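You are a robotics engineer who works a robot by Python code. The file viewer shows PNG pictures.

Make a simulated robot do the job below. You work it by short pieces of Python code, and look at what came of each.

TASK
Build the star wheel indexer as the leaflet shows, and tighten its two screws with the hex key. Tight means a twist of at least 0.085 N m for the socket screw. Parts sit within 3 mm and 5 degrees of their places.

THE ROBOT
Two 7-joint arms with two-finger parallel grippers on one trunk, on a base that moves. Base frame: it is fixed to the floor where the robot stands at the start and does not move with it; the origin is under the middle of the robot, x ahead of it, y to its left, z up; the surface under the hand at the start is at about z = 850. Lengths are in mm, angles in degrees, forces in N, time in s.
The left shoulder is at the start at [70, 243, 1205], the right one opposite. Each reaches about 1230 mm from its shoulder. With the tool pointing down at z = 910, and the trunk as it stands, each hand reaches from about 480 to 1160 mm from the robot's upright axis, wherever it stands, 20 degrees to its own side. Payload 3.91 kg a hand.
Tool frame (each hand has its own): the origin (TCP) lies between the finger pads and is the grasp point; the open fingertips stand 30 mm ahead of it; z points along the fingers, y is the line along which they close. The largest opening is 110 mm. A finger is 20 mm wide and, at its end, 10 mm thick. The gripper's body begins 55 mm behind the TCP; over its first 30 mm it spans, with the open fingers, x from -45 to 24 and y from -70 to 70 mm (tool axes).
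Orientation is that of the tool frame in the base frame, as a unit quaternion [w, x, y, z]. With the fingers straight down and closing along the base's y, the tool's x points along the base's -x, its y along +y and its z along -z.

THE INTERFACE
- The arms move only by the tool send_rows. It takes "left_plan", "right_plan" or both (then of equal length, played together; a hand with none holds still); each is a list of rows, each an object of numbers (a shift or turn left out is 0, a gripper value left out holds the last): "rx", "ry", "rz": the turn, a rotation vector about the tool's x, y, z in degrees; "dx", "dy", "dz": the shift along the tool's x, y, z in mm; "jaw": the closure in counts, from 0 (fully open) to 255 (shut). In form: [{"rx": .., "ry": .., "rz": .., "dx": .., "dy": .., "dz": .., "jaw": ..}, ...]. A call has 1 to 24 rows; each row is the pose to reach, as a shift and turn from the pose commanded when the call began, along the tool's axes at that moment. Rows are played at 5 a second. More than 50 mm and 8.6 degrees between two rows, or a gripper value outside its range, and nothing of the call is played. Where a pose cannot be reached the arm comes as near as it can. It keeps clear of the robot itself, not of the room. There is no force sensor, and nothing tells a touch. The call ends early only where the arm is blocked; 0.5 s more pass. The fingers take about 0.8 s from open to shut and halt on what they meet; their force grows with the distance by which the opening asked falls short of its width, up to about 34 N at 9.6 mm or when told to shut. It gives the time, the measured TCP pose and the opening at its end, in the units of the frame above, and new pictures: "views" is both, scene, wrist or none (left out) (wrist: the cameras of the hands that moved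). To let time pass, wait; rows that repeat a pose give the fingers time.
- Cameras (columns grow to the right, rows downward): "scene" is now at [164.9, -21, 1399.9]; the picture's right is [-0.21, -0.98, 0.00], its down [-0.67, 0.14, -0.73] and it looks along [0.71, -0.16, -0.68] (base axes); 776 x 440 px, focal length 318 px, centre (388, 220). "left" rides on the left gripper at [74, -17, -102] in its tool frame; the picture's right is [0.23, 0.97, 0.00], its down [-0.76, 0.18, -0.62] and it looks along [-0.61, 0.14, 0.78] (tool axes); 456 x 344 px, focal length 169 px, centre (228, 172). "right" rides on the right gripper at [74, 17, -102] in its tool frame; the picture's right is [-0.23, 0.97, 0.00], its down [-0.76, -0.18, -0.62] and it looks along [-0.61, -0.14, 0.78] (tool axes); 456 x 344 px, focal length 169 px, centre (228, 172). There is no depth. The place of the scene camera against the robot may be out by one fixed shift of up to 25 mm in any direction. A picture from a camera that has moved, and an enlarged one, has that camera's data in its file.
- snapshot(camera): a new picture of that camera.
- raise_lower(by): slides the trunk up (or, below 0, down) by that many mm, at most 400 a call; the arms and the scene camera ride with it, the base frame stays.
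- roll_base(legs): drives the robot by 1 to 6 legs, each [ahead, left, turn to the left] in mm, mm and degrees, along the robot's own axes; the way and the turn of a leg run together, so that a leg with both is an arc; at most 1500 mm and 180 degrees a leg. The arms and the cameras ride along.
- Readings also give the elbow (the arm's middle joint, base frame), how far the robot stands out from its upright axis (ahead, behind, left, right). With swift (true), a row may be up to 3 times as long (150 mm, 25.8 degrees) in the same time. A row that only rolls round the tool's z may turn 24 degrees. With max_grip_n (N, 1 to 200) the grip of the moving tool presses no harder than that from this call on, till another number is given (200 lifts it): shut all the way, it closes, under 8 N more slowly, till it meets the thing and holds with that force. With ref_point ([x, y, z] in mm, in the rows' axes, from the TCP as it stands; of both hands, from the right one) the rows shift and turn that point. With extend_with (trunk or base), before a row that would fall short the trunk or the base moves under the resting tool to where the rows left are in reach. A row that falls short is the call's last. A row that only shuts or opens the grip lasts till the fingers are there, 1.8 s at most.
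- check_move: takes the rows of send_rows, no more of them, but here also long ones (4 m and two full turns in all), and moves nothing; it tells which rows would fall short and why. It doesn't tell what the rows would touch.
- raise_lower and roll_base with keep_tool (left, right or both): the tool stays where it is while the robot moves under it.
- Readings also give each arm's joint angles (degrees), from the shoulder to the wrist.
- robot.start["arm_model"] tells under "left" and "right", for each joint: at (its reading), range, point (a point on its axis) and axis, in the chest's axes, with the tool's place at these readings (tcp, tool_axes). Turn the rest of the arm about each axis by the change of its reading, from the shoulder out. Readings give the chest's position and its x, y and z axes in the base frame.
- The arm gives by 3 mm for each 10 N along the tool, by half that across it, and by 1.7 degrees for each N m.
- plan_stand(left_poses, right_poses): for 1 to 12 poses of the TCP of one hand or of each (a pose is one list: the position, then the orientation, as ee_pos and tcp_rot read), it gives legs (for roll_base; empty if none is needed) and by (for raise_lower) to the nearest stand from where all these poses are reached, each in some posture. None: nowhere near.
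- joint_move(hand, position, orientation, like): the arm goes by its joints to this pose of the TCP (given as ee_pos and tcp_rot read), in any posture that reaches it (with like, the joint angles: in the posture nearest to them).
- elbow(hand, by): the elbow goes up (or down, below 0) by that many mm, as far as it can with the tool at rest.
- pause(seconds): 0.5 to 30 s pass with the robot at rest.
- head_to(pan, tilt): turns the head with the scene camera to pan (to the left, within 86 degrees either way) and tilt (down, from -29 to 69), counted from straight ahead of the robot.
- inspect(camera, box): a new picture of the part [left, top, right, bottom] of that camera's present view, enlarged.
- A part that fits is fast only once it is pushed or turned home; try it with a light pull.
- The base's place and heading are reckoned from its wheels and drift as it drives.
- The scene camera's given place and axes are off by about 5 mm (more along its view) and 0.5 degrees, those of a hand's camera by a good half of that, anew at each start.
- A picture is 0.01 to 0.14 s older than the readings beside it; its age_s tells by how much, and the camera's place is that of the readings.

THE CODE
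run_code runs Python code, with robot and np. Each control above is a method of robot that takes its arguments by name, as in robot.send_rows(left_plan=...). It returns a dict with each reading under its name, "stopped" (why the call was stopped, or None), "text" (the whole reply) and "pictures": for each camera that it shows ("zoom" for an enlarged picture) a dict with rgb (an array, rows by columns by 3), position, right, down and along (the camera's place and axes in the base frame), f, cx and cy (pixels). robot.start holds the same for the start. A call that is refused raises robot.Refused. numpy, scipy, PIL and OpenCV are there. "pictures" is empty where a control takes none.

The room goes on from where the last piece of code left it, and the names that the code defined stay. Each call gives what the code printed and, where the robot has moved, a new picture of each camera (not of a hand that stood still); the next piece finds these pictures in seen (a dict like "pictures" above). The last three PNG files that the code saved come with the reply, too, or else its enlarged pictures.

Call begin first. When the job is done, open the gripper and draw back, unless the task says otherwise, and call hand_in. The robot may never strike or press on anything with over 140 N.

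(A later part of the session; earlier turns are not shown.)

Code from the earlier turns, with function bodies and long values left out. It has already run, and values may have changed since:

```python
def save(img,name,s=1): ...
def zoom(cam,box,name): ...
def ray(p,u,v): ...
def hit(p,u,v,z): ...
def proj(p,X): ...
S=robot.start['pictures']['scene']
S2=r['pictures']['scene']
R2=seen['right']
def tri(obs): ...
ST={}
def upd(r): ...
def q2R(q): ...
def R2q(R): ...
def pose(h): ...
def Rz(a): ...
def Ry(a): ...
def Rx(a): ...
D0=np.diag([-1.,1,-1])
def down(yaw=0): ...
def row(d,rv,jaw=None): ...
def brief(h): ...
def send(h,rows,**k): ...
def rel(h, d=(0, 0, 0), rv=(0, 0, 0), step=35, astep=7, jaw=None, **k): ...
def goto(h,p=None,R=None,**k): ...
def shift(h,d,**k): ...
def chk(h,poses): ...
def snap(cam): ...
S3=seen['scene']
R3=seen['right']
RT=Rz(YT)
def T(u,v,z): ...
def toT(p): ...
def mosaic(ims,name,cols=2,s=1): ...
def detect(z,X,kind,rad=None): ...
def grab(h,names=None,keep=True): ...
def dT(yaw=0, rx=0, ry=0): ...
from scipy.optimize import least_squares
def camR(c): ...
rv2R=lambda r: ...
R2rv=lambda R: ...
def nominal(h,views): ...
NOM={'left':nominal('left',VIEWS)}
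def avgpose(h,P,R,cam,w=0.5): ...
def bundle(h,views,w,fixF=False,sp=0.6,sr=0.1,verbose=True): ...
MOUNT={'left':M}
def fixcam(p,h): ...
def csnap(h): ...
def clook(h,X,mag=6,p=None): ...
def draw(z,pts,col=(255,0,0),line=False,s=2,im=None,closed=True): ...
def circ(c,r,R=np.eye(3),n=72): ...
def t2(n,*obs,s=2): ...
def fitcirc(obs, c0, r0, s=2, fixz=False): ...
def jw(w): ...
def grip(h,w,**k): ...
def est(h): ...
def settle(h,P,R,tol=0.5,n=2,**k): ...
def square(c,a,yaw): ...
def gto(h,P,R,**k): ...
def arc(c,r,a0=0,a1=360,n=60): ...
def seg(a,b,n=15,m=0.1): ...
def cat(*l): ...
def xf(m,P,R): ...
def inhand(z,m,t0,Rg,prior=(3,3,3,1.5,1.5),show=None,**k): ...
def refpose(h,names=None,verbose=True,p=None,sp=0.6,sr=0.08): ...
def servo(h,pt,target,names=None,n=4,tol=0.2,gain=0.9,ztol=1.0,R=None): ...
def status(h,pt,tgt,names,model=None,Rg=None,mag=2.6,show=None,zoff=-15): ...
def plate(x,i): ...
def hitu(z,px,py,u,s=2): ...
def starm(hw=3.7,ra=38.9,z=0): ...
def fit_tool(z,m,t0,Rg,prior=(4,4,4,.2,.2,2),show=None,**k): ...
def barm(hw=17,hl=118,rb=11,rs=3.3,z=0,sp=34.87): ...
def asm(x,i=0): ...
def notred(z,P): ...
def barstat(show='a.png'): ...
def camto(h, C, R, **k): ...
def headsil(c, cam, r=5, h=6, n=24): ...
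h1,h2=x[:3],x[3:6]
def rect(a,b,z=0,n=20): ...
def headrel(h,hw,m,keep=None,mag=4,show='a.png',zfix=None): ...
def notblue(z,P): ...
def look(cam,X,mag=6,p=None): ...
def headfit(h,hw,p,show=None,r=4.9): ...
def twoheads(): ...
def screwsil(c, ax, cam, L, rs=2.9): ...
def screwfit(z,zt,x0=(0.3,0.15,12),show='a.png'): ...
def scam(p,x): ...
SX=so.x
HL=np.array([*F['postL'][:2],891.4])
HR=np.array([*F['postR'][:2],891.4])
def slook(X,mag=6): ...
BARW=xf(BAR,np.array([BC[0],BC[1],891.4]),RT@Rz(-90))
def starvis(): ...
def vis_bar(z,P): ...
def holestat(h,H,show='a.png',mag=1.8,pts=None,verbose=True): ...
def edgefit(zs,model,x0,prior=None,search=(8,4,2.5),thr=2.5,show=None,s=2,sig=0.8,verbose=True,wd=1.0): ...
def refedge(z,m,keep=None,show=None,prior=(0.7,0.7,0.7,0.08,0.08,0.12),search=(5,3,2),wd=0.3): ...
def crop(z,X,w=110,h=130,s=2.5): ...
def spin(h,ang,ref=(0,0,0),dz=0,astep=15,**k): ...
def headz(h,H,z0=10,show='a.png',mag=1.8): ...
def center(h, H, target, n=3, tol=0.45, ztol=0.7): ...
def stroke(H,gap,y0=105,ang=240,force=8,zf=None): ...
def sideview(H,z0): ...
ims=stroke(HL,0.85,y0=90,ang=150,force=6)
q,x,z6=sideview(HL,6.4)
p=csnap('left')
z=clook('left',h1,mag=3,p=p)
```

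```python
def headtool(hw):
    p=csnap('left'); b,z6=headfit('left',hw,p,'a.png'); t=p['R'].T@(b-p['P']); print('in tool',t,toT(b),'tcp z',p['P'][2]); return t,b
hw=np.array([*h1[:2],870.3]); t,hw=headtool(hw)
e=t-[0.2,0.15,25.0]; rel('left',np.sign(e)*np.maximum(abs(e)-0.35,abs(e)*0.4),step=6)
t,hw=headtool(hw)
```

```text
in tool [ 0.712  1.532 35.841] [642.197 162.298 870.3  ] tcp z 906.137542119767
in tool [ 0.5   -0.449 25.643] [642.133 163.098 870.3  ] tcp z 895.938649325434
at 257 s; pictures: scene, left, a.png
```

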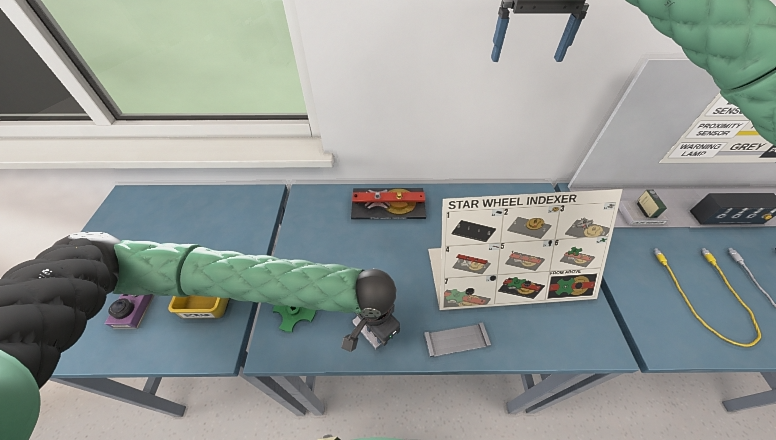

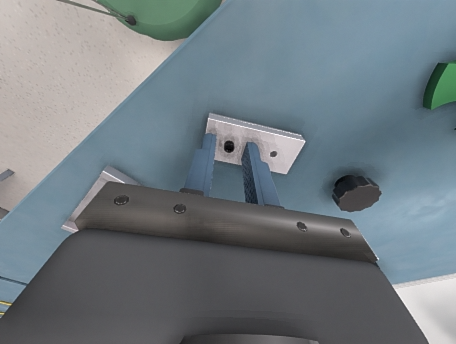

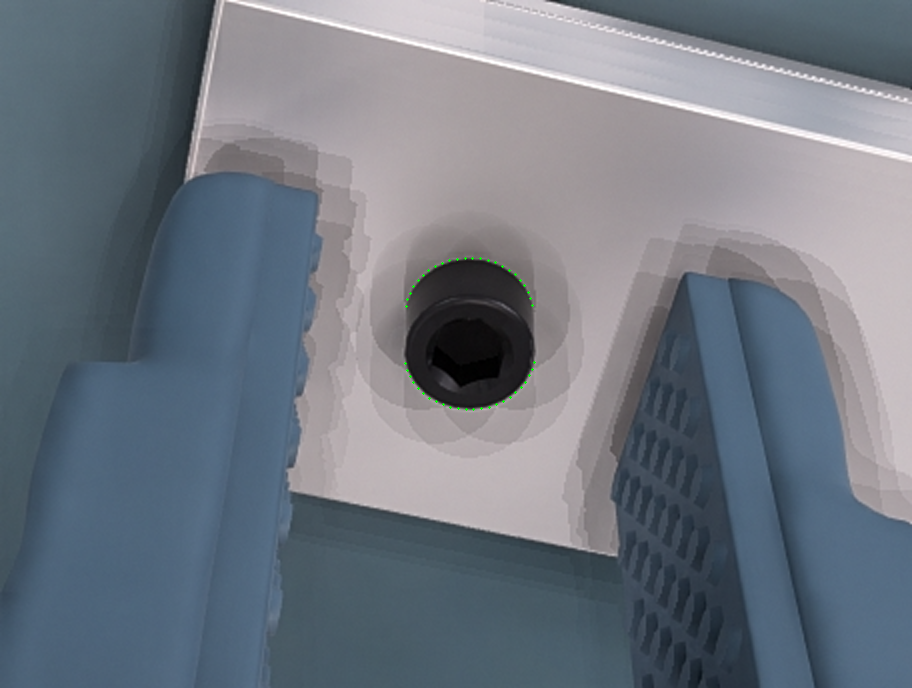

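```python
rel('left',(0,-0.2,0.8)); t,hw=headtool(hw)
grip('left',14); r=grip('left',0,max_grip_n=20); print(brief('left'))
rel('left',(0,0,-24),step=4); print(brief('left'))
p=csnap('left'); zB=clook('left',p['P']+p['R']@[0,0,32],p=p); zt=t[2]
xsc=screwfit(zB,zt,x0=(0.5,0.15,10.6),show='b.png')
shift('left',(0,0,70),step=20)
goto('left',T(900,200,985),dT(20),step=30)
goto('left',T(1050,130,985),dT(60),step=30)
gto('left',HR+[0,0,70],dT(90),step=25); print(brief('left'))
gto('left',HR+[0,0,50],dT(90),step=8)
q,t,z6=holestat('left',HR)
```

```text
in tool [ 0.191 -0.481 24.961] [641.971 162.838 870.3  ] tcp z 895.2589448756825
left t=258.8 p=[661.5  42.4 894.7] rpy=[ -0.06   0.1  -58.15] w=8.7 q=[51.3, 33.7, -98.9, 124.0, 45.6, -84.7, 47.8] el=[762.3, 526.6, 1161.2]
left t=260.3 p=[662.3  42.4 920.1] rpy=[ -0.06   0.1  -58.15] w=8.7 q=[52.3, 33.9, -97.8, 126.1, 47.1, -86.5, 48.4] el=[767.3, 531.4, 1169.1]
edgefit n 51 med|r| 0.13 inl 0.86
screw [ 0.489  0.34  10.312]
at [1079.42   25.57  960.32] err [-0.06  1.45 -1.08] rot [ 0.09  0.18 -0.13] w 8.7
left t=267.2 p=[1066.  -172.3  959.8] rpy=[ 0.18 -0.15 79.29] w=8.7 q=[56.1, 6.2, -67.1, 67.0, 51.7, -91.2, 143.3] el=[806.6, 268.6, 1165.1]
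at [1080.08   24.37  941.51] err [0.6  0.25 0.11] rot [-0.    0.08 -0.19] w 8.7
corr [0.26 0.78 0.28] tcp [ 0.87  1.04 50.39] hole in tool [ 1.05  0.8  50.39] tilt [-0.001  0.   ] w 8.7
at 268 s; pictures: scene, left, b.png, a.png
```

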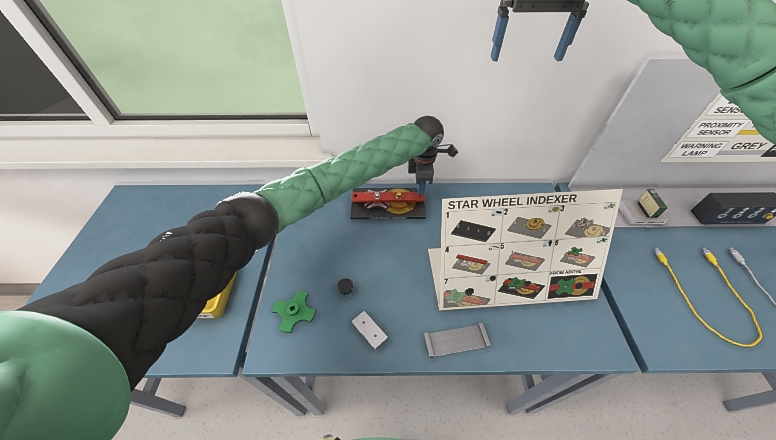

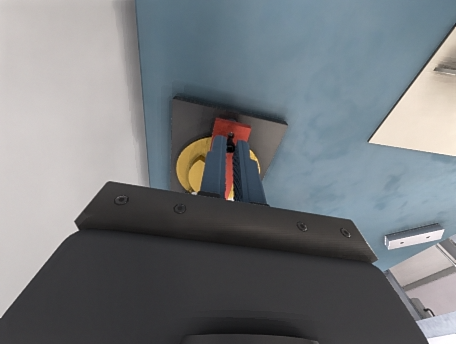

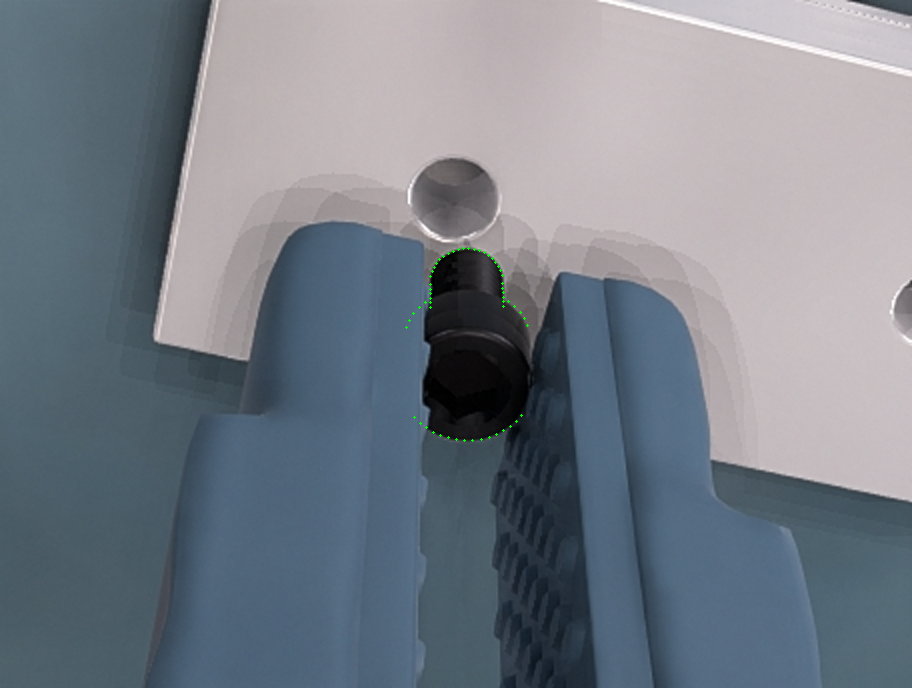

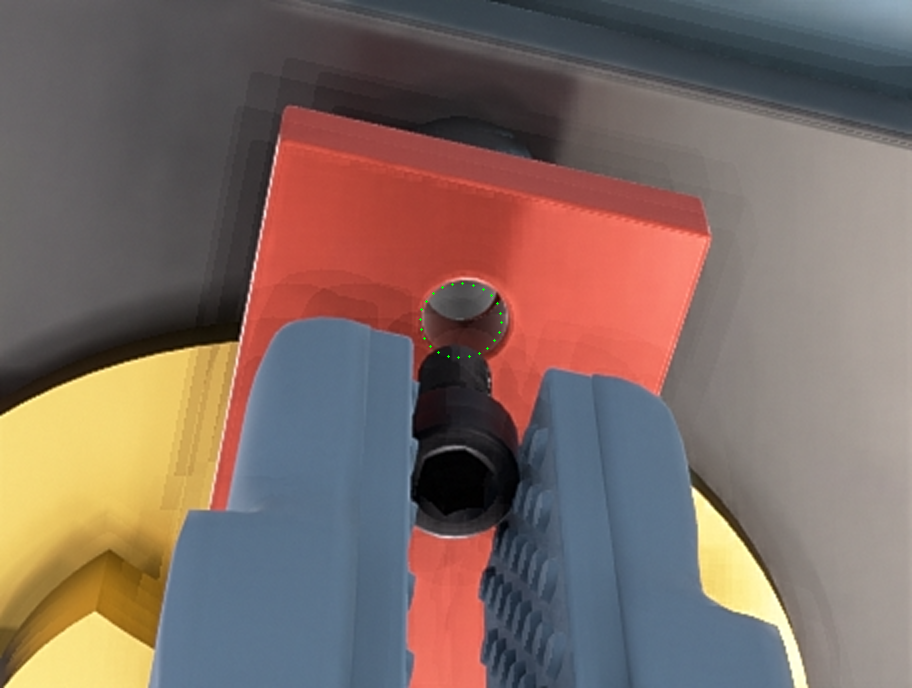

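```python
tip=np.array([0.49,0.34,41.3])
rel('left',(0.4,0.4,7),step=4)
q,t,z6=holestat('left',HR); print(t-tip)
```

```text
corr [0.14 0.16 0.02] tcp [-0.11 -0.42 43.06] hole in tool [-0.39 -0.15 43.06] tilt [-0.001  0.001] w 8.7
[-0.881 -0.489  1.757]
at 269 s; pictures: scene, left, a.png
```

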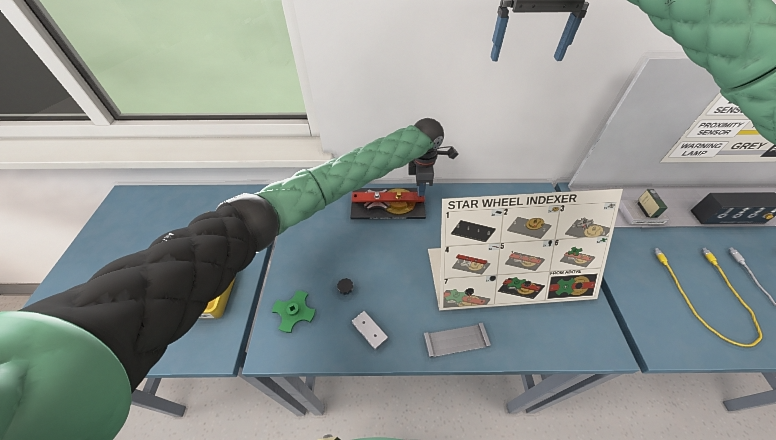

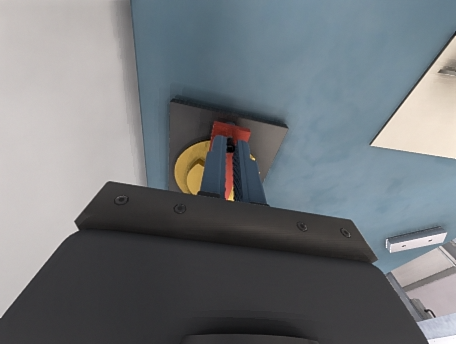

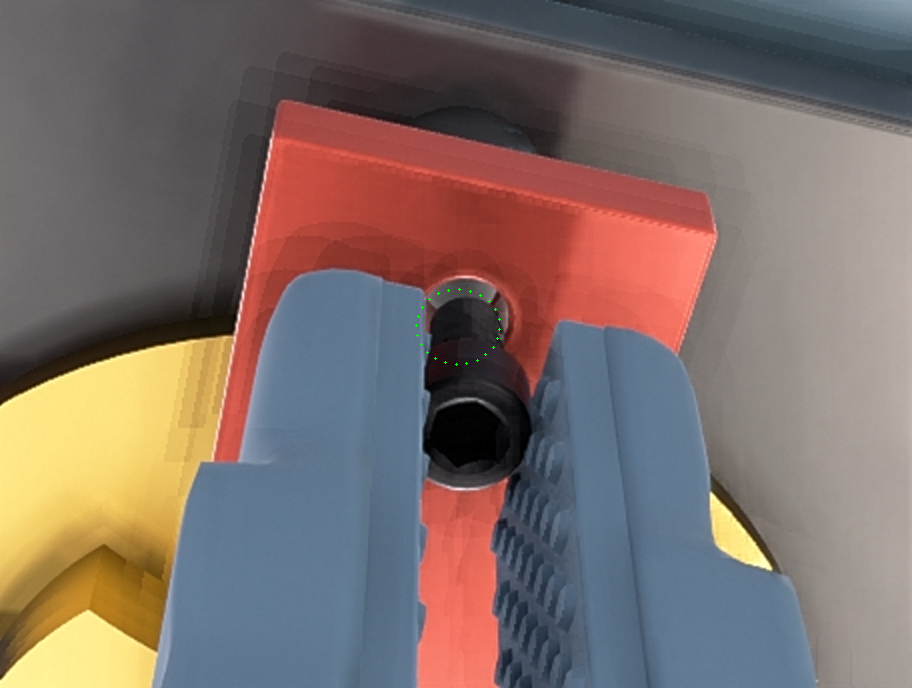

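```python
ims=[]
for i in range(4):
    rel('left',(0,0,2)); q,t,z6=holestat('left',HR,show=None); ims.append(crop(z6,q['P']+q['R']@[1,0,34],150,170))
mosaic(ims,'a.png',cols=4)
```

```text
corr [-0.41  0.4   0.2 ] tcp [ 0.45 -0.09 40.95] hole in tool [-0.13  0.37 40.95] tilt [-0.002 -0.001] w 8.7
corr [0.1  0.42 0.17] tcp [ 0.21 -0.38 39.37] hole in tool [-0.39  0.17 39.37] tilt [-0.001 -0.   ] w 8.7
corr [-0.03  0.74  0.36] tcp [ 0.4   0.53 36.82] hole in tool [ 0.56  0.34 36.82] tilt [-0.001  0.001] w 8.7
corr [-0.27  0.47  0.24] tcp [ 0.08  0.66 35.32] hole in tool [ 0.67  0.04 35.32] tilt [-0.001  0.   ] w 8.7
at 271 s; pictures: scene, left, a.png
```

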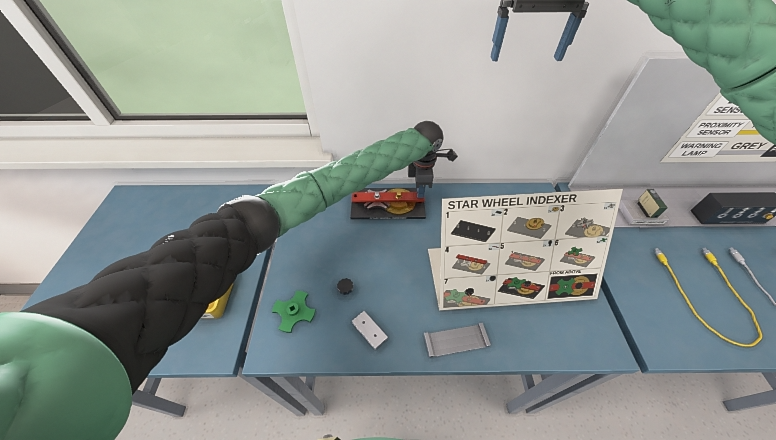

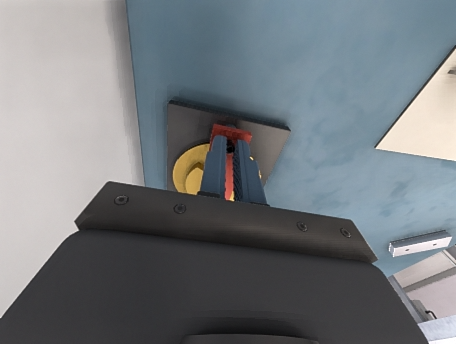

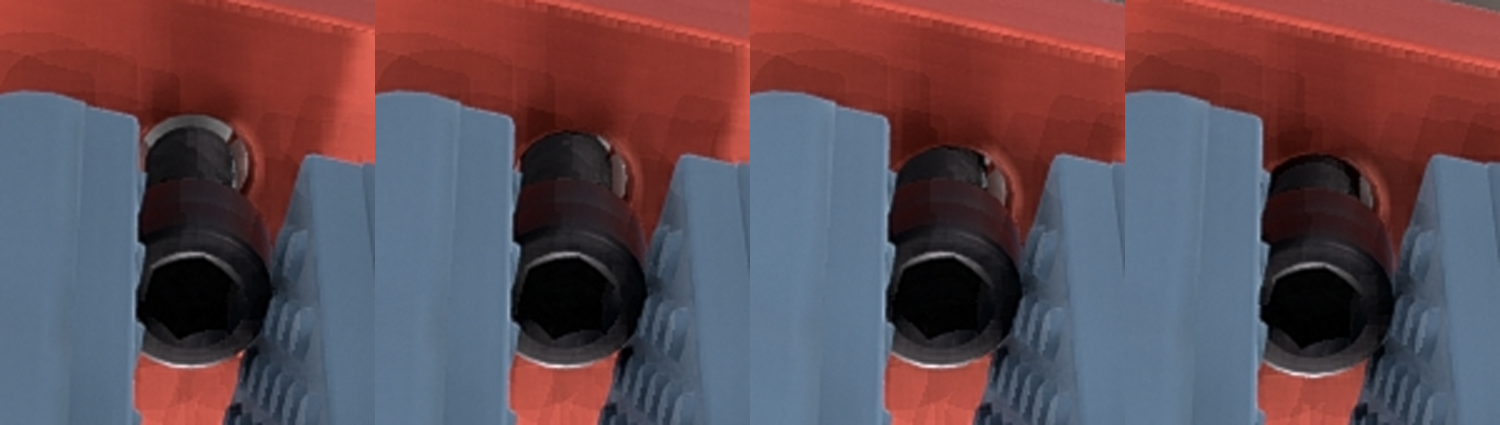

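```python
ims=[]
rel('left',(0,0,1.5)); q,t,z6=holestat('left',HR,show=None); ims.append(crop(z6,q['P']+q['R']@[1,0,34],150,170)); print(toT(pose('left')[0]-HR))
for i in range(2):
    r=spin('left',90,(0.3,0.2,0),astep=12); print(brief('left'))
    q,t,z6=holestat('left',HR,show=None); ims.append(crop(z6,q['P']+q['R']@[1,0,34],150,170))
mosaic(ims,'b.png',cols=3)
rel('left',(0,0,-1.0)); grip('left',22)
```

```text
corr [-0.39  0.35  0.21] tcp [ 0.64  0.55 34.32] hole in tool [ 0.64  0.56 34.32] tilt [-0.002  0.003] w 8.7
[-0.788 -0.139 34.4  ]
left t=273.4 p=[1066.1 -172.7  925.5] rpy=[  0.05  -0.57 -10.56] w=8.6 q=[61.4, 7.3, -80.3, 64.4, 61.0, -82.0, 56.7] el=[830.9, 271.4, 1204.3]
corr [0.07 0.09 0.24] tcp [-0.06 -0.38 33.9 ] hole in tool [ 0.28  0.32 33.9 ] tilt [0.01  0.002] w 8.6
left t=275.4 p=[1065.1 -173.8  924.1] rpy=[   0.32    0.03 -100.87] w=8.6 q=[66.4, 7.5, -89.4, 63.9, 69.1, -77.1, -31.5] el=[848.0, 272.4, 1245.7]
corr [0.01 0.8  0.04] tcp [ 0.01  0.46 32.58] hole in tool [-0.49 -0.17 32.58] tilt [0.005 0.001] w 8.6
at 276 s; pictures: scene, left, b.png
```

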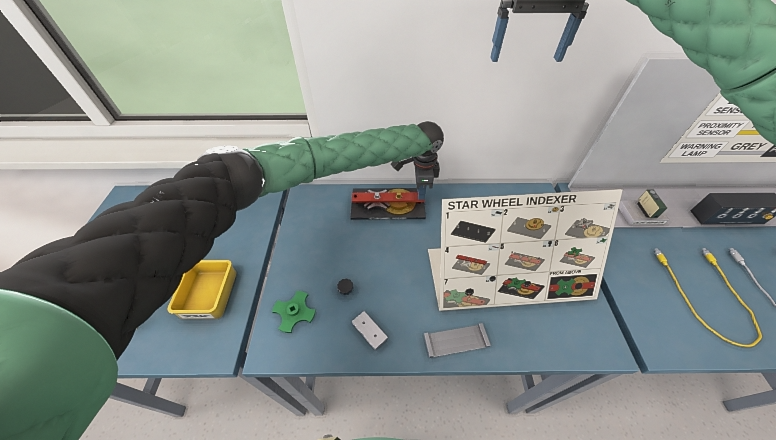

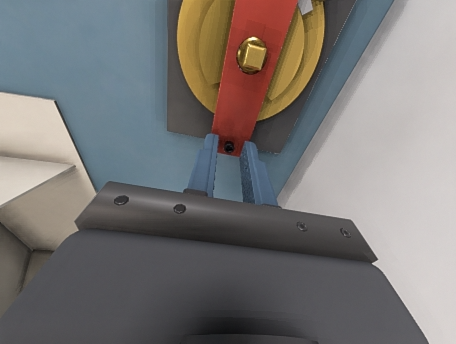

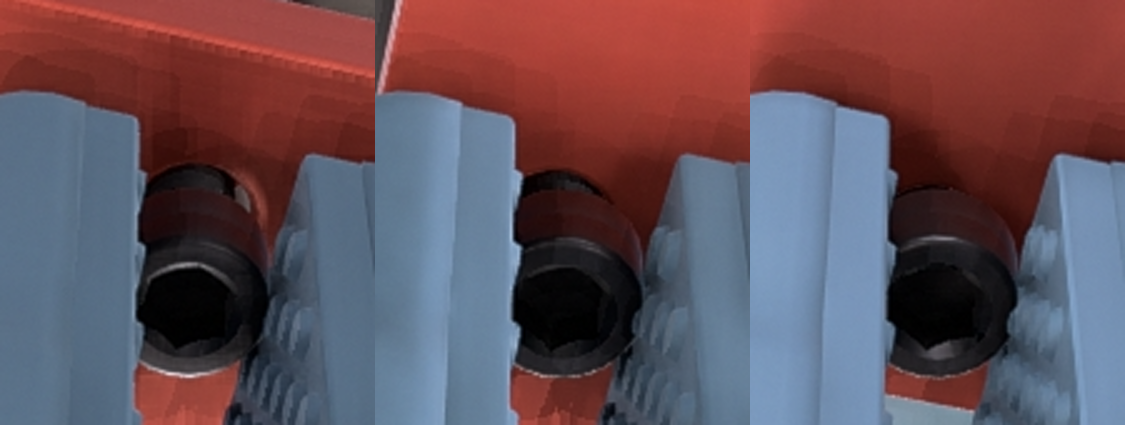

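```python
WM=cat(BARW,starvis(),xf(cat(arc((0,0,4),56.3,0,360,90)),T(1079.7,93.9,863.9),RT@Rz(-90)))
def curyaw(h):
    P,R=pose(h); return np.degrees(np.arctan2(*(RT.T@R@D0.T)[[1,0],0]))
def sideviewR(z0):
    rel('left',(0,0,-14),step=8)
    cur=curyaw('left')
    if abs(cur+90)>3: spin('left',cur+90,astep=20)
    goto('left',HR+T(0,15,55),dT(-90,rx=-10),jaw=jw(60),step=15)
    gto('left',HR+T(10,50,48),dT(-90,rx=-35),step=15); print(brief('left'))
    return headz('left',HR,z0)
print(toT(dT(-90,rx=-35)[:,2]))
q,x,z6=sideviewR(9.5); zR1=z6
```

```text
[ 0.    -0.574 -0.819]
at [1091.25   74.62  938.35] err [ 1.77  0.5  -1.05] rot [-0.29 -0.39  0.08] w 59.6
left t=279.4 p=[1086.4 -126.5  937.4] rpy=[   0.42  -35.27 -100.69] w=59.6 q=[56.0, 19.4, -73.0, 70.9, 84.5, -57.9, -50.6] el=[812.4, 394.8, 1182.7]
corr [0.24 0.   0.09] head [ 0.06 -0.    9.01]
at 279 s; pictures: scene, left, a.png
```

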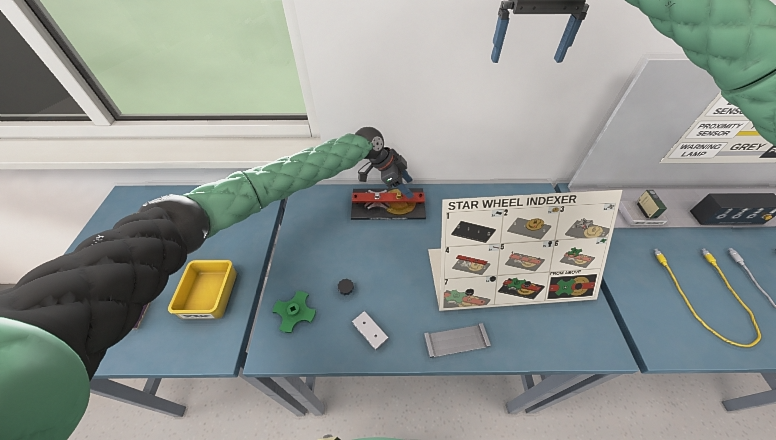

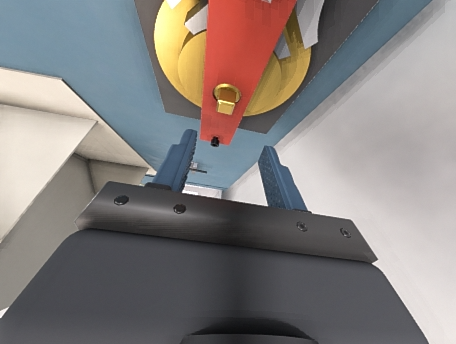

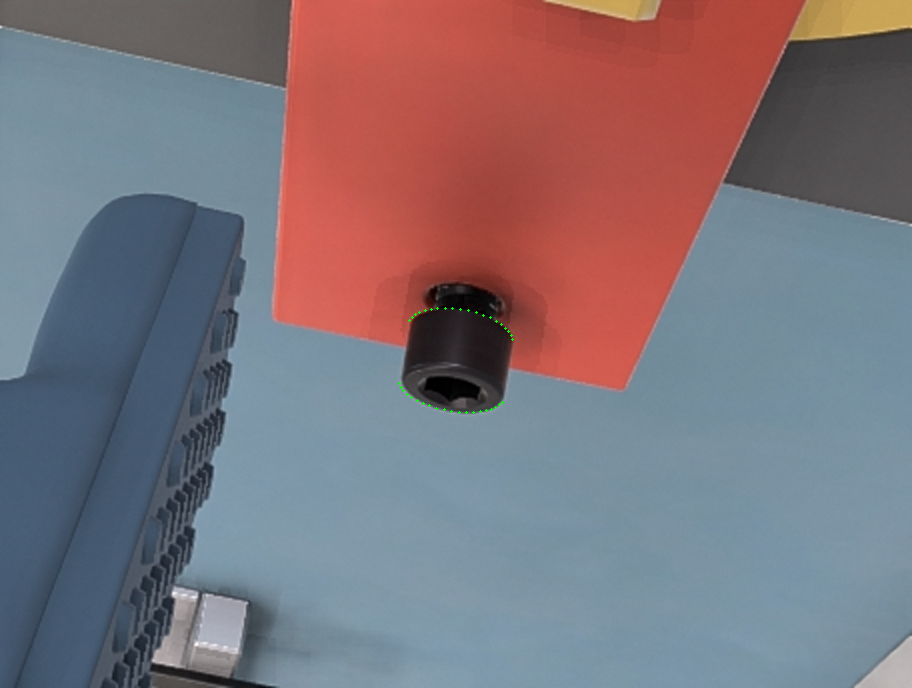

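```python
gto('left',HR+[0,0,52],dT(-90),step=15,jaw=jw(22))
gto('left',HR+[0,0,45],dT(-90),step=15)
ims=stroke(HR,3.4,y0=100)
ims+=stroke(HR,2.75,y0=100)
ims+=stroke(HR,2.1,y0=100)
mosaic(ims,'b.png',cols=6)
q,x,z6=sideviewR(7.4); zR2=z6
```

```text
at [1079.59   24.26  943.92] err [0.11 0.14 0.52] rot [0.19 0.29 0.2 ] w 23.4
at [1078.87   23.25  937.13] err [-0.62 -0.86  0.73] rot [-0.22 -0.15 -0.31] w 22.4
at [1080.65   23.93  927.95] err [ 1.17 -0.19  0.45] rot [-0.11  0.1   0.02] w 22.4
  centred [ 1.27  0.46 34.19] after 3
   left t=292.7 p=[1065.4 -173.5  925.5] rpy=[   0.33   -0.09 -151.04] w=8.9 q=[69.0, 7.8, -94.0, 64.4, 73.3, -74.3, -80.7] el=[860.2, 275.0, 1264.2] w0 8.6
at [1078.19   24.11  926.8 ] err [-1.29 -0.01 -0.05] rot [ 0.17  0.06 -0.04] w 21.8
  centred [-0.24 -0.03 34.42] after 3
   left t=304.2 p=[1064.5 -174.5  926.1] rpy=[   0.3    -0.2  -150.71] w=8.0 q=[68.7, 7.9, -93.3, 64.5, 73.0, -74.8, -80.5] el=[855.4, 273.5, 1260.6] w0 8.0
at [1079.87   23.09  926.63] err [ 0.39 -1.03  0.43] rot [0.02 0.24 0.01] w 21.9
  centred [ 0.46  0.7  35.43] after 3
   left t=316.5 p=[1065.6 -173.   925.6] rpy=[  -0.14   -0.08 -150.45] w=7.9 q=[69.3, 7.6, -94.1, 64.3, 73.6, -74.9, -80.2] el=[858.0, 272.3, 1265.9] w0 7.9
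at [1087.9    73.76  940.43] err [-1.58 -0.36  1.03] rot [ 0.15  0.43 -0.1 ] w 59.9
left t=321.8 p=[1083.5 -125.2  940.7] rpy=[  -0.58  -34.83 -100.36] w=59.9 q=[57.0, 19.6, -74.4, 71.2, 85.6, -58.1, -49.8] el=[816.2, 394.0, 1183.1]
corr [ 0.72  0.22 -0.3 ] head [ 0.01 -0.    7.05]
at 322 s; pictures: scene, b.png, a.png
```

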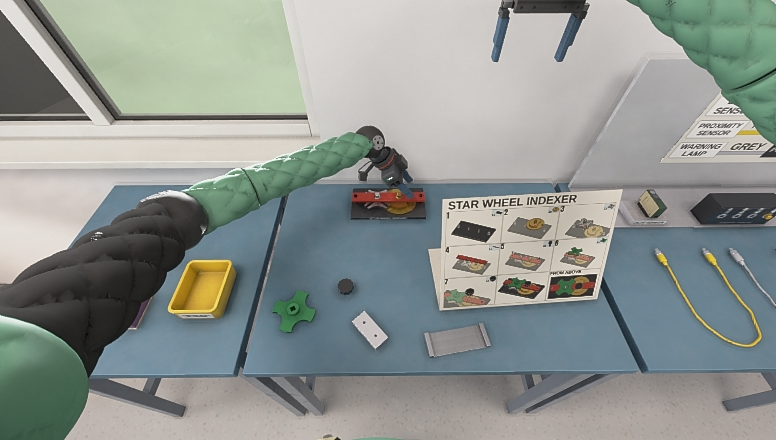

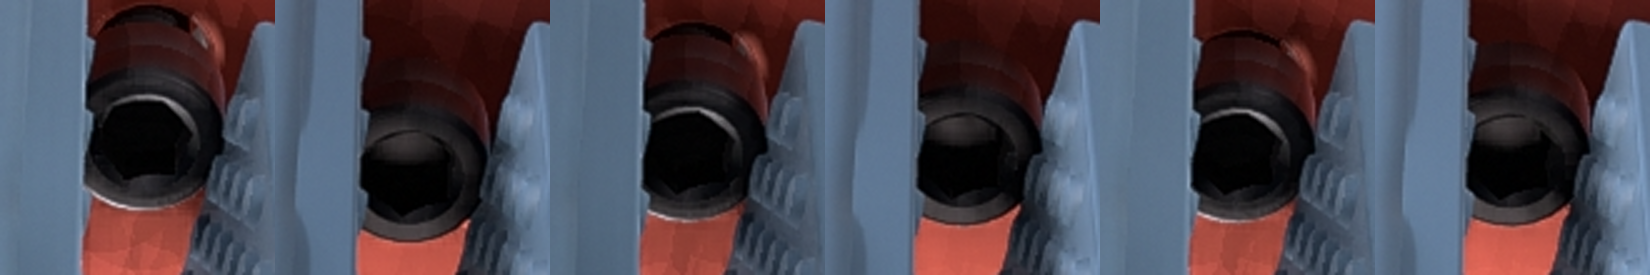

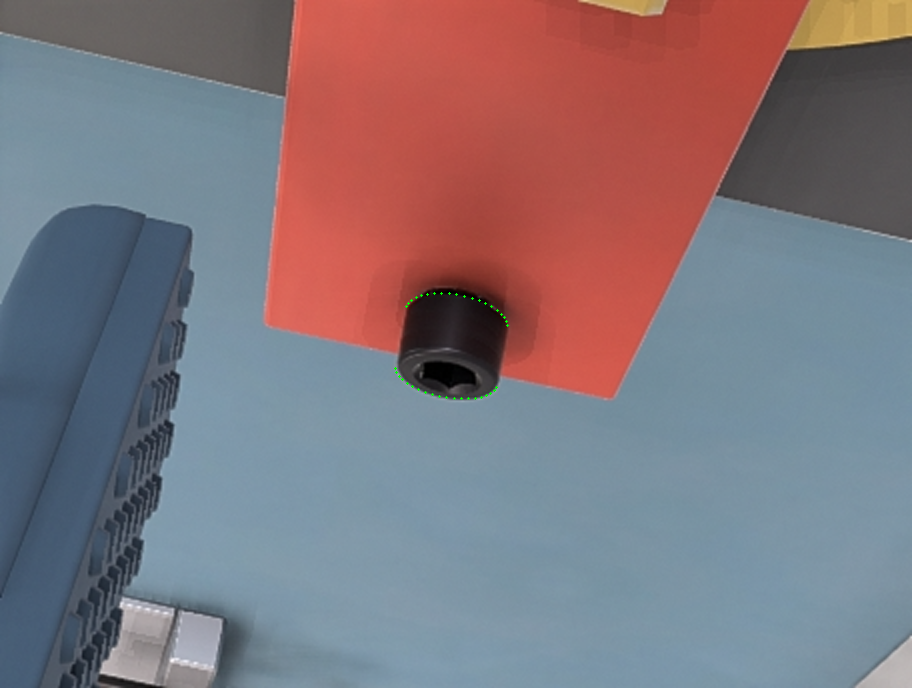

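```python
gto('left',HR+[0,0,52],dT(-90),step=15,jaw=jw(22))
gto('left',HR+[0,0,45],dT(-90),step=15)
ims=stroke(HR,1.3,y0=30,ang=150,force=7)
ims+=stroke(HR,0.9,y0=30,ang=150,force=6)
mosaic(ims,'b.png',cols=4,s=1.3)
q,x,z6=sideviewR(6.3); zR3=z6
```

```text
at [1078.7    23.78  943.4 ] err [-0.78 -0.33  0.  ] rot [-0.08 -0.25 -0.04] w 23.7
at [1079.34   23.88  936.09] err [-0.14 -0.24 -0.31] rot [-0.03 -0.03 -0.05] w 21.9
at [1080.55   23.52  925.35] err [ 1.07 -0.6  -0.05] rot [ 0.04  0.26 -0.01] w 21.9
  centred [ 0.1  -0.41 33.05] after 3
   left t=332.6 p=[1065.1 -173.2  923.3] rpy=[  -0.04   -0.36 -130.97] w=8.9 q=[68.1, 7.6, -92.6, 63.7, 72.4, -75.1, -61.4] el=[852.3, 272.4, 1255.8] w0 8.9
at [1079.53   23.07  924.83] err [ 0.05 -1.05 -0.17] rot [-0.31  0.01 -0.02] w 21.8
  centred [ 0.62  0.25 32.69] after 2
   left t=342.0 p=[1066.1 -172.7  923. ] rpy=[   0.01   -0.26 -130.82] w=9.2 q=[68.3, 7.6, -93.0, 63.7, 72.6, -74.8, -61.1] el=[854.1, 272.1, 1259.3] w0 9.3
at [1088.45   72.84  939.88] err [-1.03 -1.28  0.48] rot [ 0.01  0.08 -0.19] w 60.1
left t=347.6 p=[1083.  -126.6  940.1] rpy=[  -0.09  -34.97 -100.77] w=60.1 q=[57.1, 19.8, -74.8, 71.4, 85.9, -57.5, -50.0] el=[816.7, 397.1, 1183.1]
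corr [-0.02  0.85 -0.14] head [ 0.09 -0.    6.23]
at 348 s; pictures: scene, b.png, a.png
```

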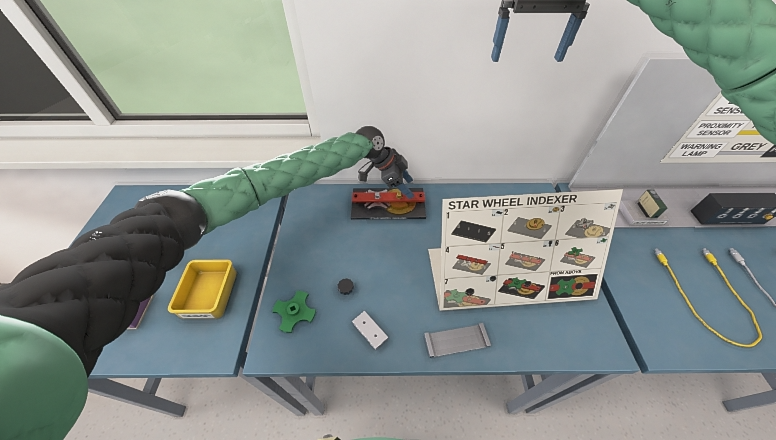

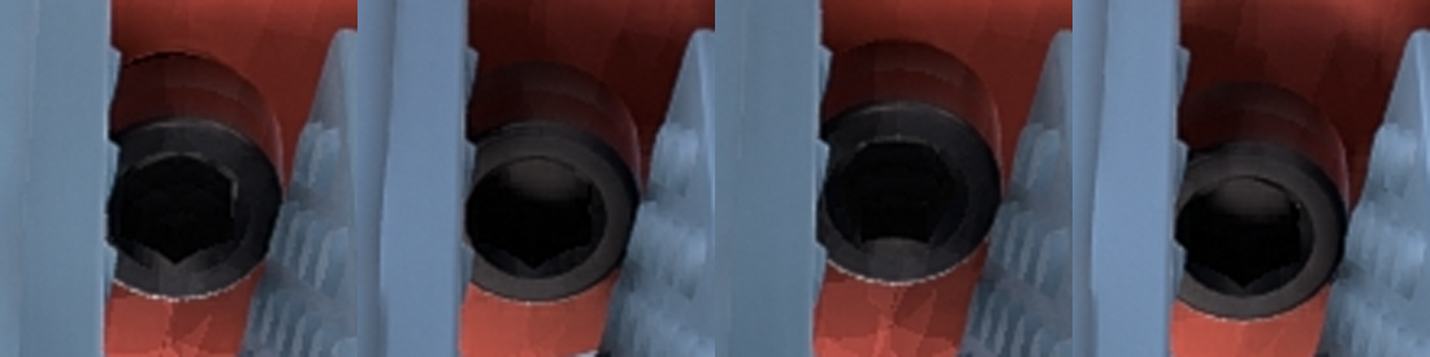

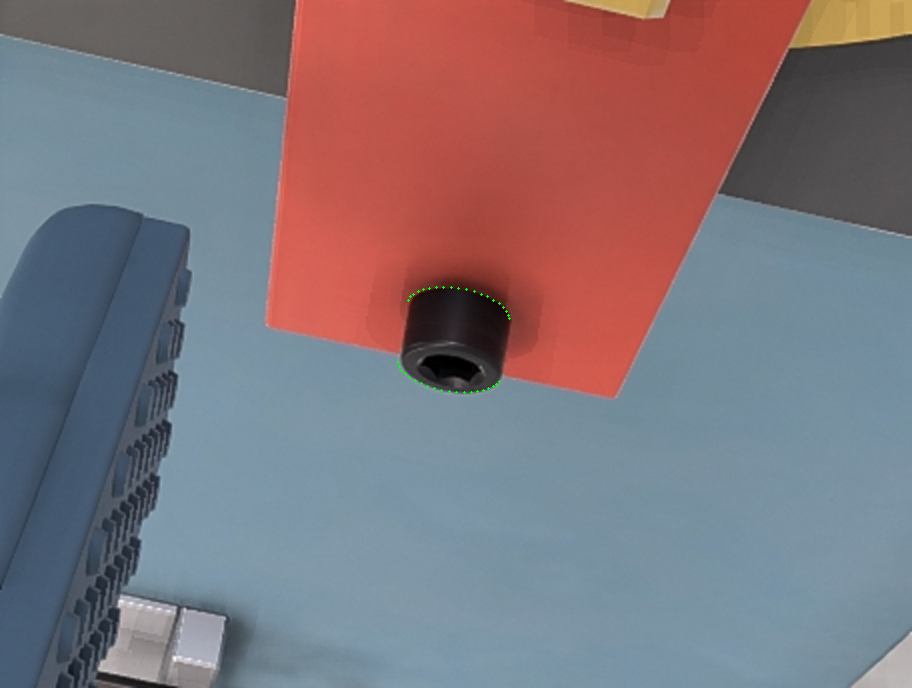

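```python
goto('left',T(1060,130,1010),dT(-80),step=20,jaw=0)
goto('left',T(900,400,1100),dT(-20),step=35); print(brief('left'))
r=upd(robot.raise_lower(by=30)); print(ST['trunk travel left (down, up)'],ST['chest position'])
S4=scam(snap('scene'),SX); R4=snap('right')
print(toT(tri([(scam(S3,SX),444,198),(R3,214,0)])[0]))
print('top R',toT(tri([(scam(S3,SX),624,190),(R3,71,63)])[0]),tri([(scam(S3,SX),624,190),(R3,71,63)])[1])
print('top L',toT(tri([(scam(S2,SX),374,187),(R2,294,106),(scam(S,SX),373,96)])[0]),'top R',toT(tri([(scam(S2,SX),523,179),(R2,111,125),(scam(S,SX),553,91)])[0]))
goto('right',T(1040,-240,1280),dT(0),step=25); print(brief('right'))
p=snap('right'); z=look('right',T(1030,-235,870),5,p); save(z['rgb'],'a.png',2); zkey1=z; pkey1=p; Pk1=pose('right')
```

```text
left t=353.0 p=[ 956.4  230.1 1100.1] rpy=[ -0.03   0.11 -30.27] w=110.2 q=[66.6, 55.1, -80.2, 115.2, 73.5, -86.8, 39.9] el=[740.3, 687.1, 1334.1]
[-934.0, 6.0] [254.8, 103.0, 1488.1]
[ 872.81   -61.868 1091.47 ]
top R [ 881.986 -410.504 1115.656] [0.63, 0.63]
top L [ 858.155    9.335 1115.521] top R [ 885.558 -411.958 1111.486]
right t=356.7 p=[ 976.4 -425.4 1284.3] rpy=[ -0.02   0.23 -10.67] w=110.1 q=[75.7, 55.1, -70.5, 96.0, -97.8, 98.1, -141.1] el=[510.1, -621.4, 1415.5]
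at 357 s; pictures: scene, right, left, a.png
```

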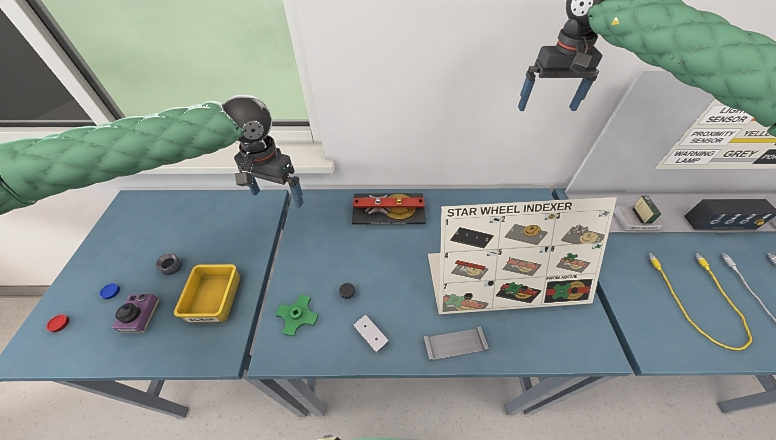

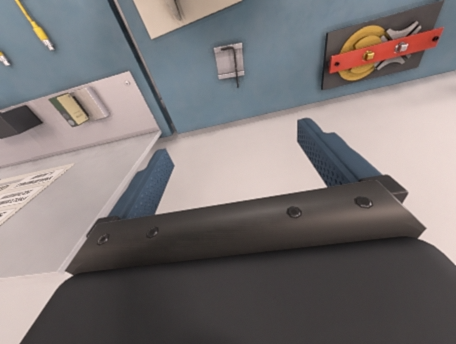

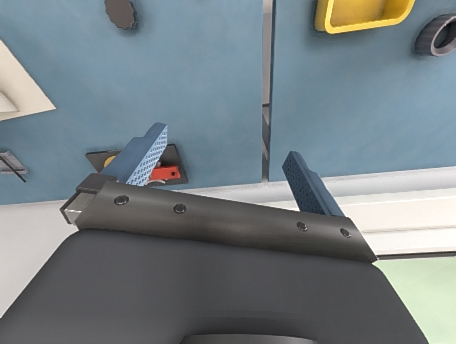

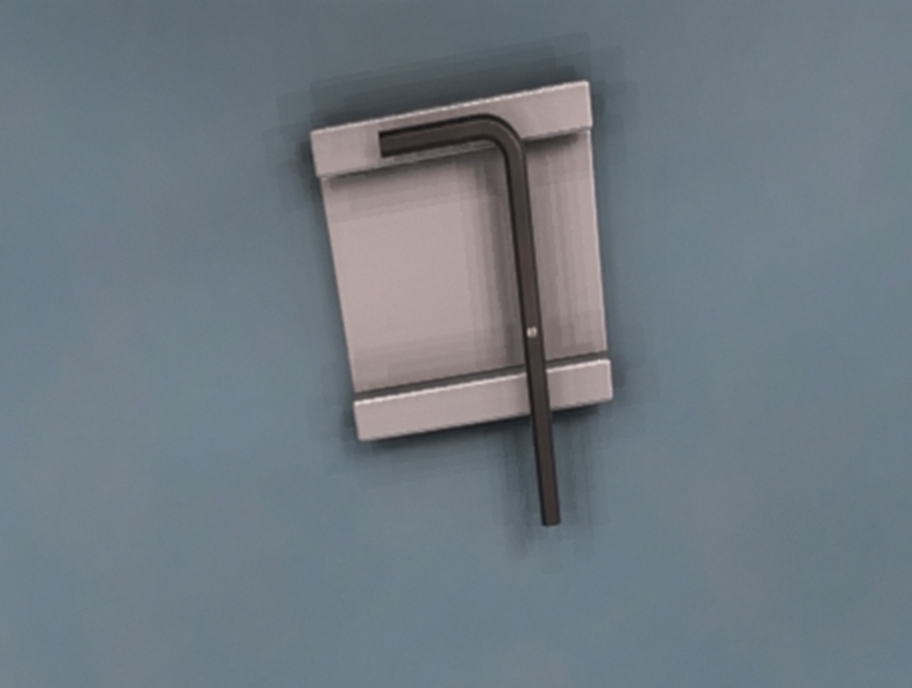

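```python
for n,uv in dict(tip=(551,525),corner=(512,125),short=(381,144),dot=(531,331),r1=(311,131),r2=(589,81),r3=(612,398),r4=(361,440)).items(): print(n,toT(hit(zkey1,uv[0]/2,uv[1]/2,872)).round(1))
LA,LB=T(858,9,1116),T(884,-411,1115)
def clear(h):
    P,R=pose(h); W=P-190*R[:,2]; E=np.array(ST[h+'_elbow']); s=np.linspace(0,1,60)[:,None]
    A=W+(E-W)*s; B=LA+(LB-LA)*np.linspace(0,1,80)[:,None]
    d=np.linalg.norm(A[:,None]-B[None],axis=2); i=np.unravel_index(d.argmin(),d.shape)
    print(h,'forearm axis to leaflet top',d.min().round(),'at',(s[i[0],0]*500).round(),'from wrist; elbow',toT(E).round(),'tcp',toT(P).round(1),'q',ST[h+'_joint angles']); return d.min()
clear('right')
r=upd(robot.elbow(hand='right',by=200)); print(r['stopped']); clear('right')
```

```text
tip [1077.2 -219.5  872. ]
corner [ 986.9 -211.5  872. ]
short [ 983.3 -243.7  872. ]
dot [1030.5 -215.6  872. ]
r1 [ 976.8 -259.8  872. ]
r2 [ 982.8 -191.6  872. ]
r3 [1050.5 -197.7  872. ]
r4 [1044.8 -265.5  872. ]
right forearm axis to leaflet top 334.0 at 237.0 from wrist; elbow [ 615. -518. 1416.] tcp [1037.6 -240.3 1284.3] q [75.7, 55.1, -70.5, 96.0, -97.8, 98.1, -141.1]
None
right forearm axis to leaflet top 391.0 at 59.0 from wrist; elbow [ 615. -506. 1609.] tcp [1039.5 -238.6 1282.9] q [113.3, 52.1, -123.7, 95.9, -77.4, 73.8, -142.1]
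at 359 s; pictures: scene
```

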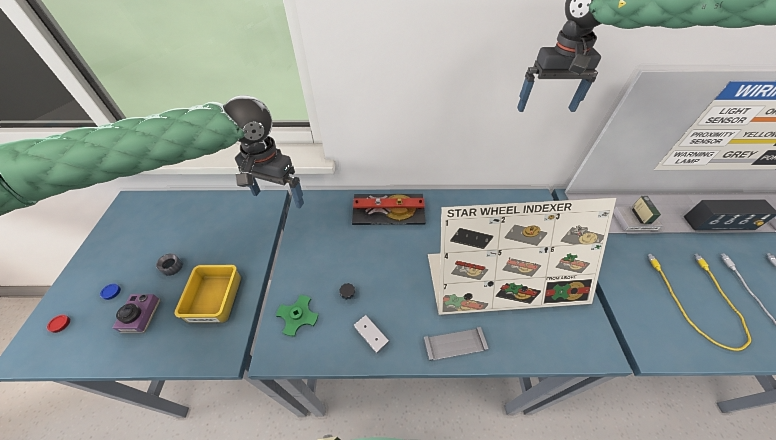

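```python
Mir=np.diag([1.,-1,1])
tl,Rl=NOM['left']
NOM['right']=(Mir@tl*0+np.array([73.5,17,-102.3]),Mir@Rl@np.diag([-1.,1,1]))
RV=[]
def rview():
    p=snap('right'); P,R=pose('right'); RV.append(dict(h='right',P=P,R=R,cam={k:v for k,v in p.items() if k!='rgb'})); return p
RV.append(dict(h='right',P=Pk1[0],R=Pk1[1],cam=pkey1)); rview()
RV.append(dict(h='right',P=np.array(robot.start['right_ee_pos']),R=q2R(robot.start['right_tcp_rot']),cam=robot.start['pictures']['right']))
FZ={}
for w in (110,20):
    r=upd(robot.send_rows(left_plan=[row((0,0,0),(0,0,0),jw(w))],right_plan=[row((0,0,0),(0,0,0),jw(w))])); print(ST['left_width'],ST['right_width'])
    rview()
    for h in('left','right'):
        p=snap(h); P,R=pose(h)
        for sg in(-1,1):
            s=sg if h=='left' else -sg
            FZ[h,w,sg]=look(h,P+R@np.array([5,s*(w/2+3),28]),6,p); FZ[h,w,sg]['w']=ST[h+'_width']
mosaic([FZ['left',110,-1],FZ['left',110,1],FZ['left',20,-1],FZ['right',110,-1],FZ['right',110,1],FZ['right',20,-1]],'a.png',cols=3)
print(nominal('right',RV))
```

```text
110.2 110.1
20.0 20.6
t [  73.42   17.94 -101.62] sd [0.36 0.72 0.43] rot sd [0.053 0.019 0.083]
(array([  73.417,   17.944, -101.624]), array([[-0.228, -0.76 , -0.608],
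       [ 0.974, -0.179, -0.142],
       [-0.001, -0.624,  0.781]]))
at 364 s; pictures: scene, right, left, a.png
```

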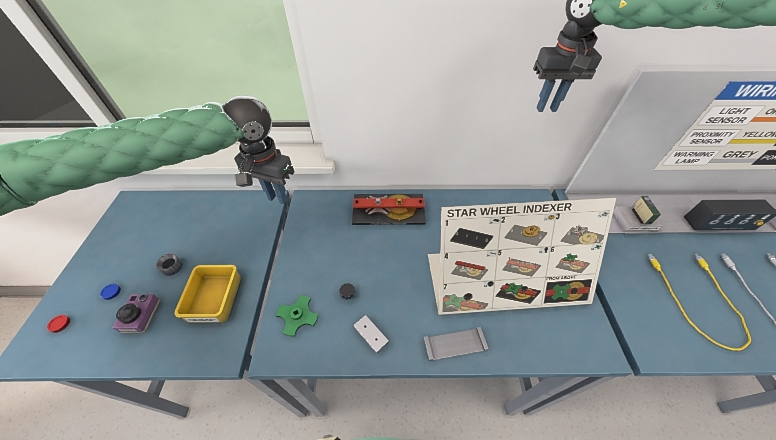

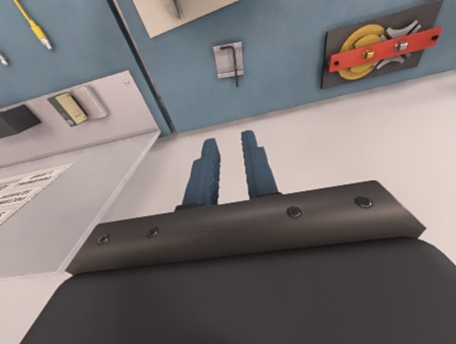

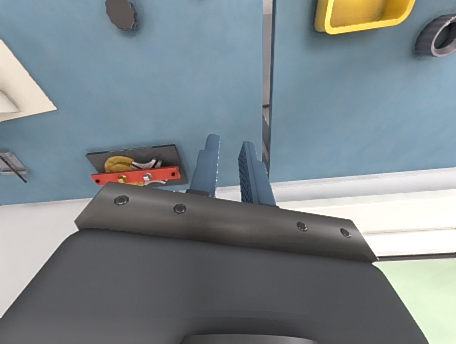

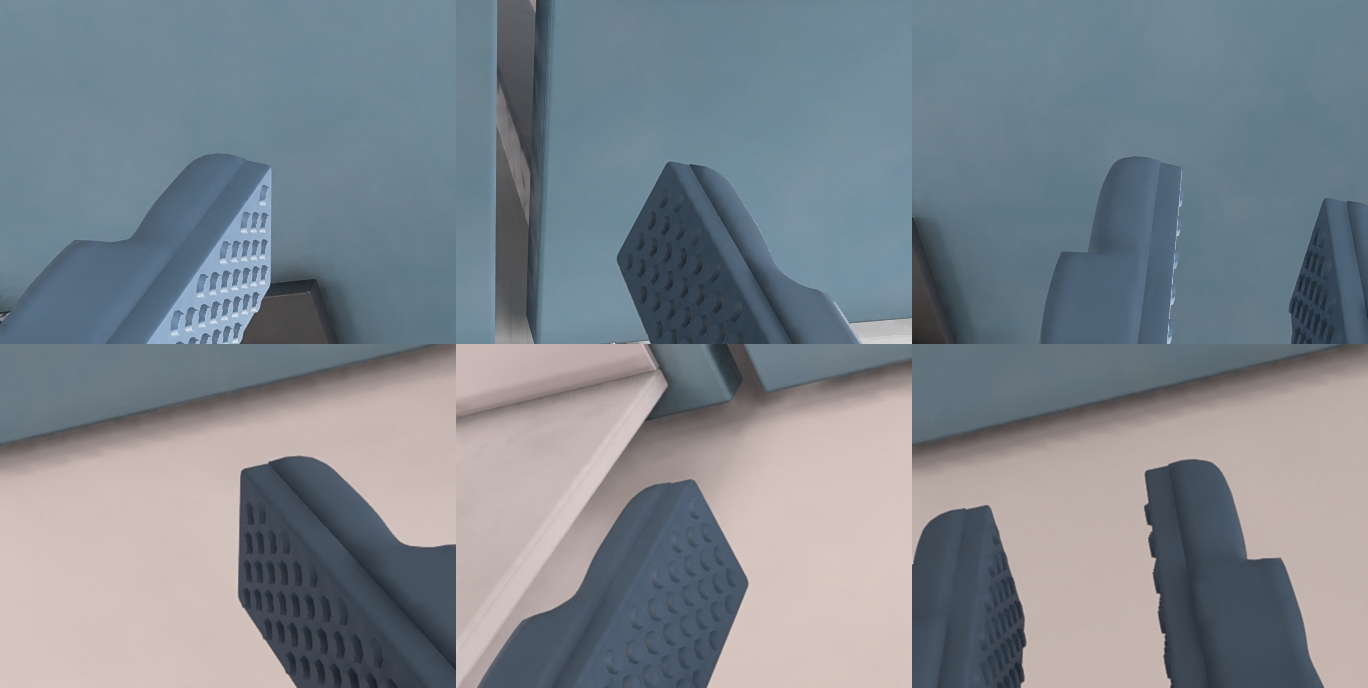

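```python
NOM['right']=nominal('right',RV)
tl,Rl=MOUNT['left']
def toolray(z,u,v,t,R): 
    d=R@np.array([(u-z['cx'])/z['f'],(v-z['cy'])/z['f'],1]); return t,d
pairs=[((110,-1),(271,166),(241,126),10),((110,-1),(270,285),(238,252),-10),((110,1),(212,162),(238,136),10),((110,1),(161,258),(293,239),-10),((20,-1),(270,166),(233,127),10),((20,-1),(414,198),(78,162),10),((20,-1),(148,252),(369,214),10)]
pts=[]
for k,a,b,xx in pairs:
    o,d=toolray(FZ[('left',)+k],*a,tl,Rl); zz=29.7 if a!=(148,252) else None
    X=o+d*((zz-o[2])/d[2] if zz else (xx-o[0])/d[0]); print(X.round(2))
    X=Mir@X; X[1]+=np.sign(X[1])*(FZ[('right',)+k]['w']-FZ[('left',)+k]['w'])/2; pts.append((FZ[('right',)+k],b,X))
t0,R0=NOM['right']
def res(x):
    out=[x[:3]/4,x[3:]/0.3]
    for z,b,X in pts:
        Y=(R0@rv2R(x[3:])).T@(X-t0-x[:3]); out.append((Y[:2]/Y[2]*z['f']+[z['cx'],z['cy']]-b)/1.5)
    return np.concatenate(out)
so=least_squares(res,np.zeros(6)); print(so.x,so.fun[6:].round(1))
MOUNT['right']=(t0+so.x[:3],R0@rv2R(so.x[3:]))
zkey1c=fixcam(zkey1,'right') if False else None
for z in (1200,1130,1060):
    goto('right',T(1035,-216,z),dT(-5),step=25,jaw=jw(30))
    if clear('right')<130: break
p=csnap('right'); zkey2=clook('right',T(1025,-225,872),3,p); save(zkey2['rgb'],'a.png',2)
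```

```text
t [  73.42   17.94 -101.62] sd [0.36 0.72 0.43] rot sd [0.053 0.019 0.083]
[  8.77 -55.61  29.7 ]
[-10.47 -55.59  29.7 ]
[ 8.63 55.99 29.7 ]
[-10.37  56.07  29.7 ]
[  8.99 -10.63  29.7 ]
[ 8.78 11.21 29.7 ]
[ 10.   -24.4   -1.19]
[-2.724 -3.097  2.592 -0.064 -0.174  0.111] [-0.4 -0.3  0.   1.4  0.8  0.4  0.3 -0.4 -0.1 -0.8 -1.9 -0.2  1.2 -0. ]
right forearm axis to leaflet top 317.0 at 34.0 from wrist; elbow [ 646. -489. 1581.] tcp [1036.9 -215.9 1197.4] q [107.3, 49.8, -124.9, 95.8, -80.6, 67.6, -134.5]
right forearm axis to leaflet top 258.0 at 42.0 from wrist; elbow [ 658. -487. 1538.] tcp [1034.4 -215.9 1130.4] q [101.0, 49.7, -123.1, 94.6, -84.8, 64.4, -133.5]
right forearm axis to leaflet top 205.0 at 68.0 from wrist; elbow [ 672. -478. 1506.] tcp [1035.6 -218.1 1062.4] q [96.3, 47.7, -124.4, 91.4, -86.4, 59.6, -133.8]
at 368 s; pictures: scene, right, a.png
```

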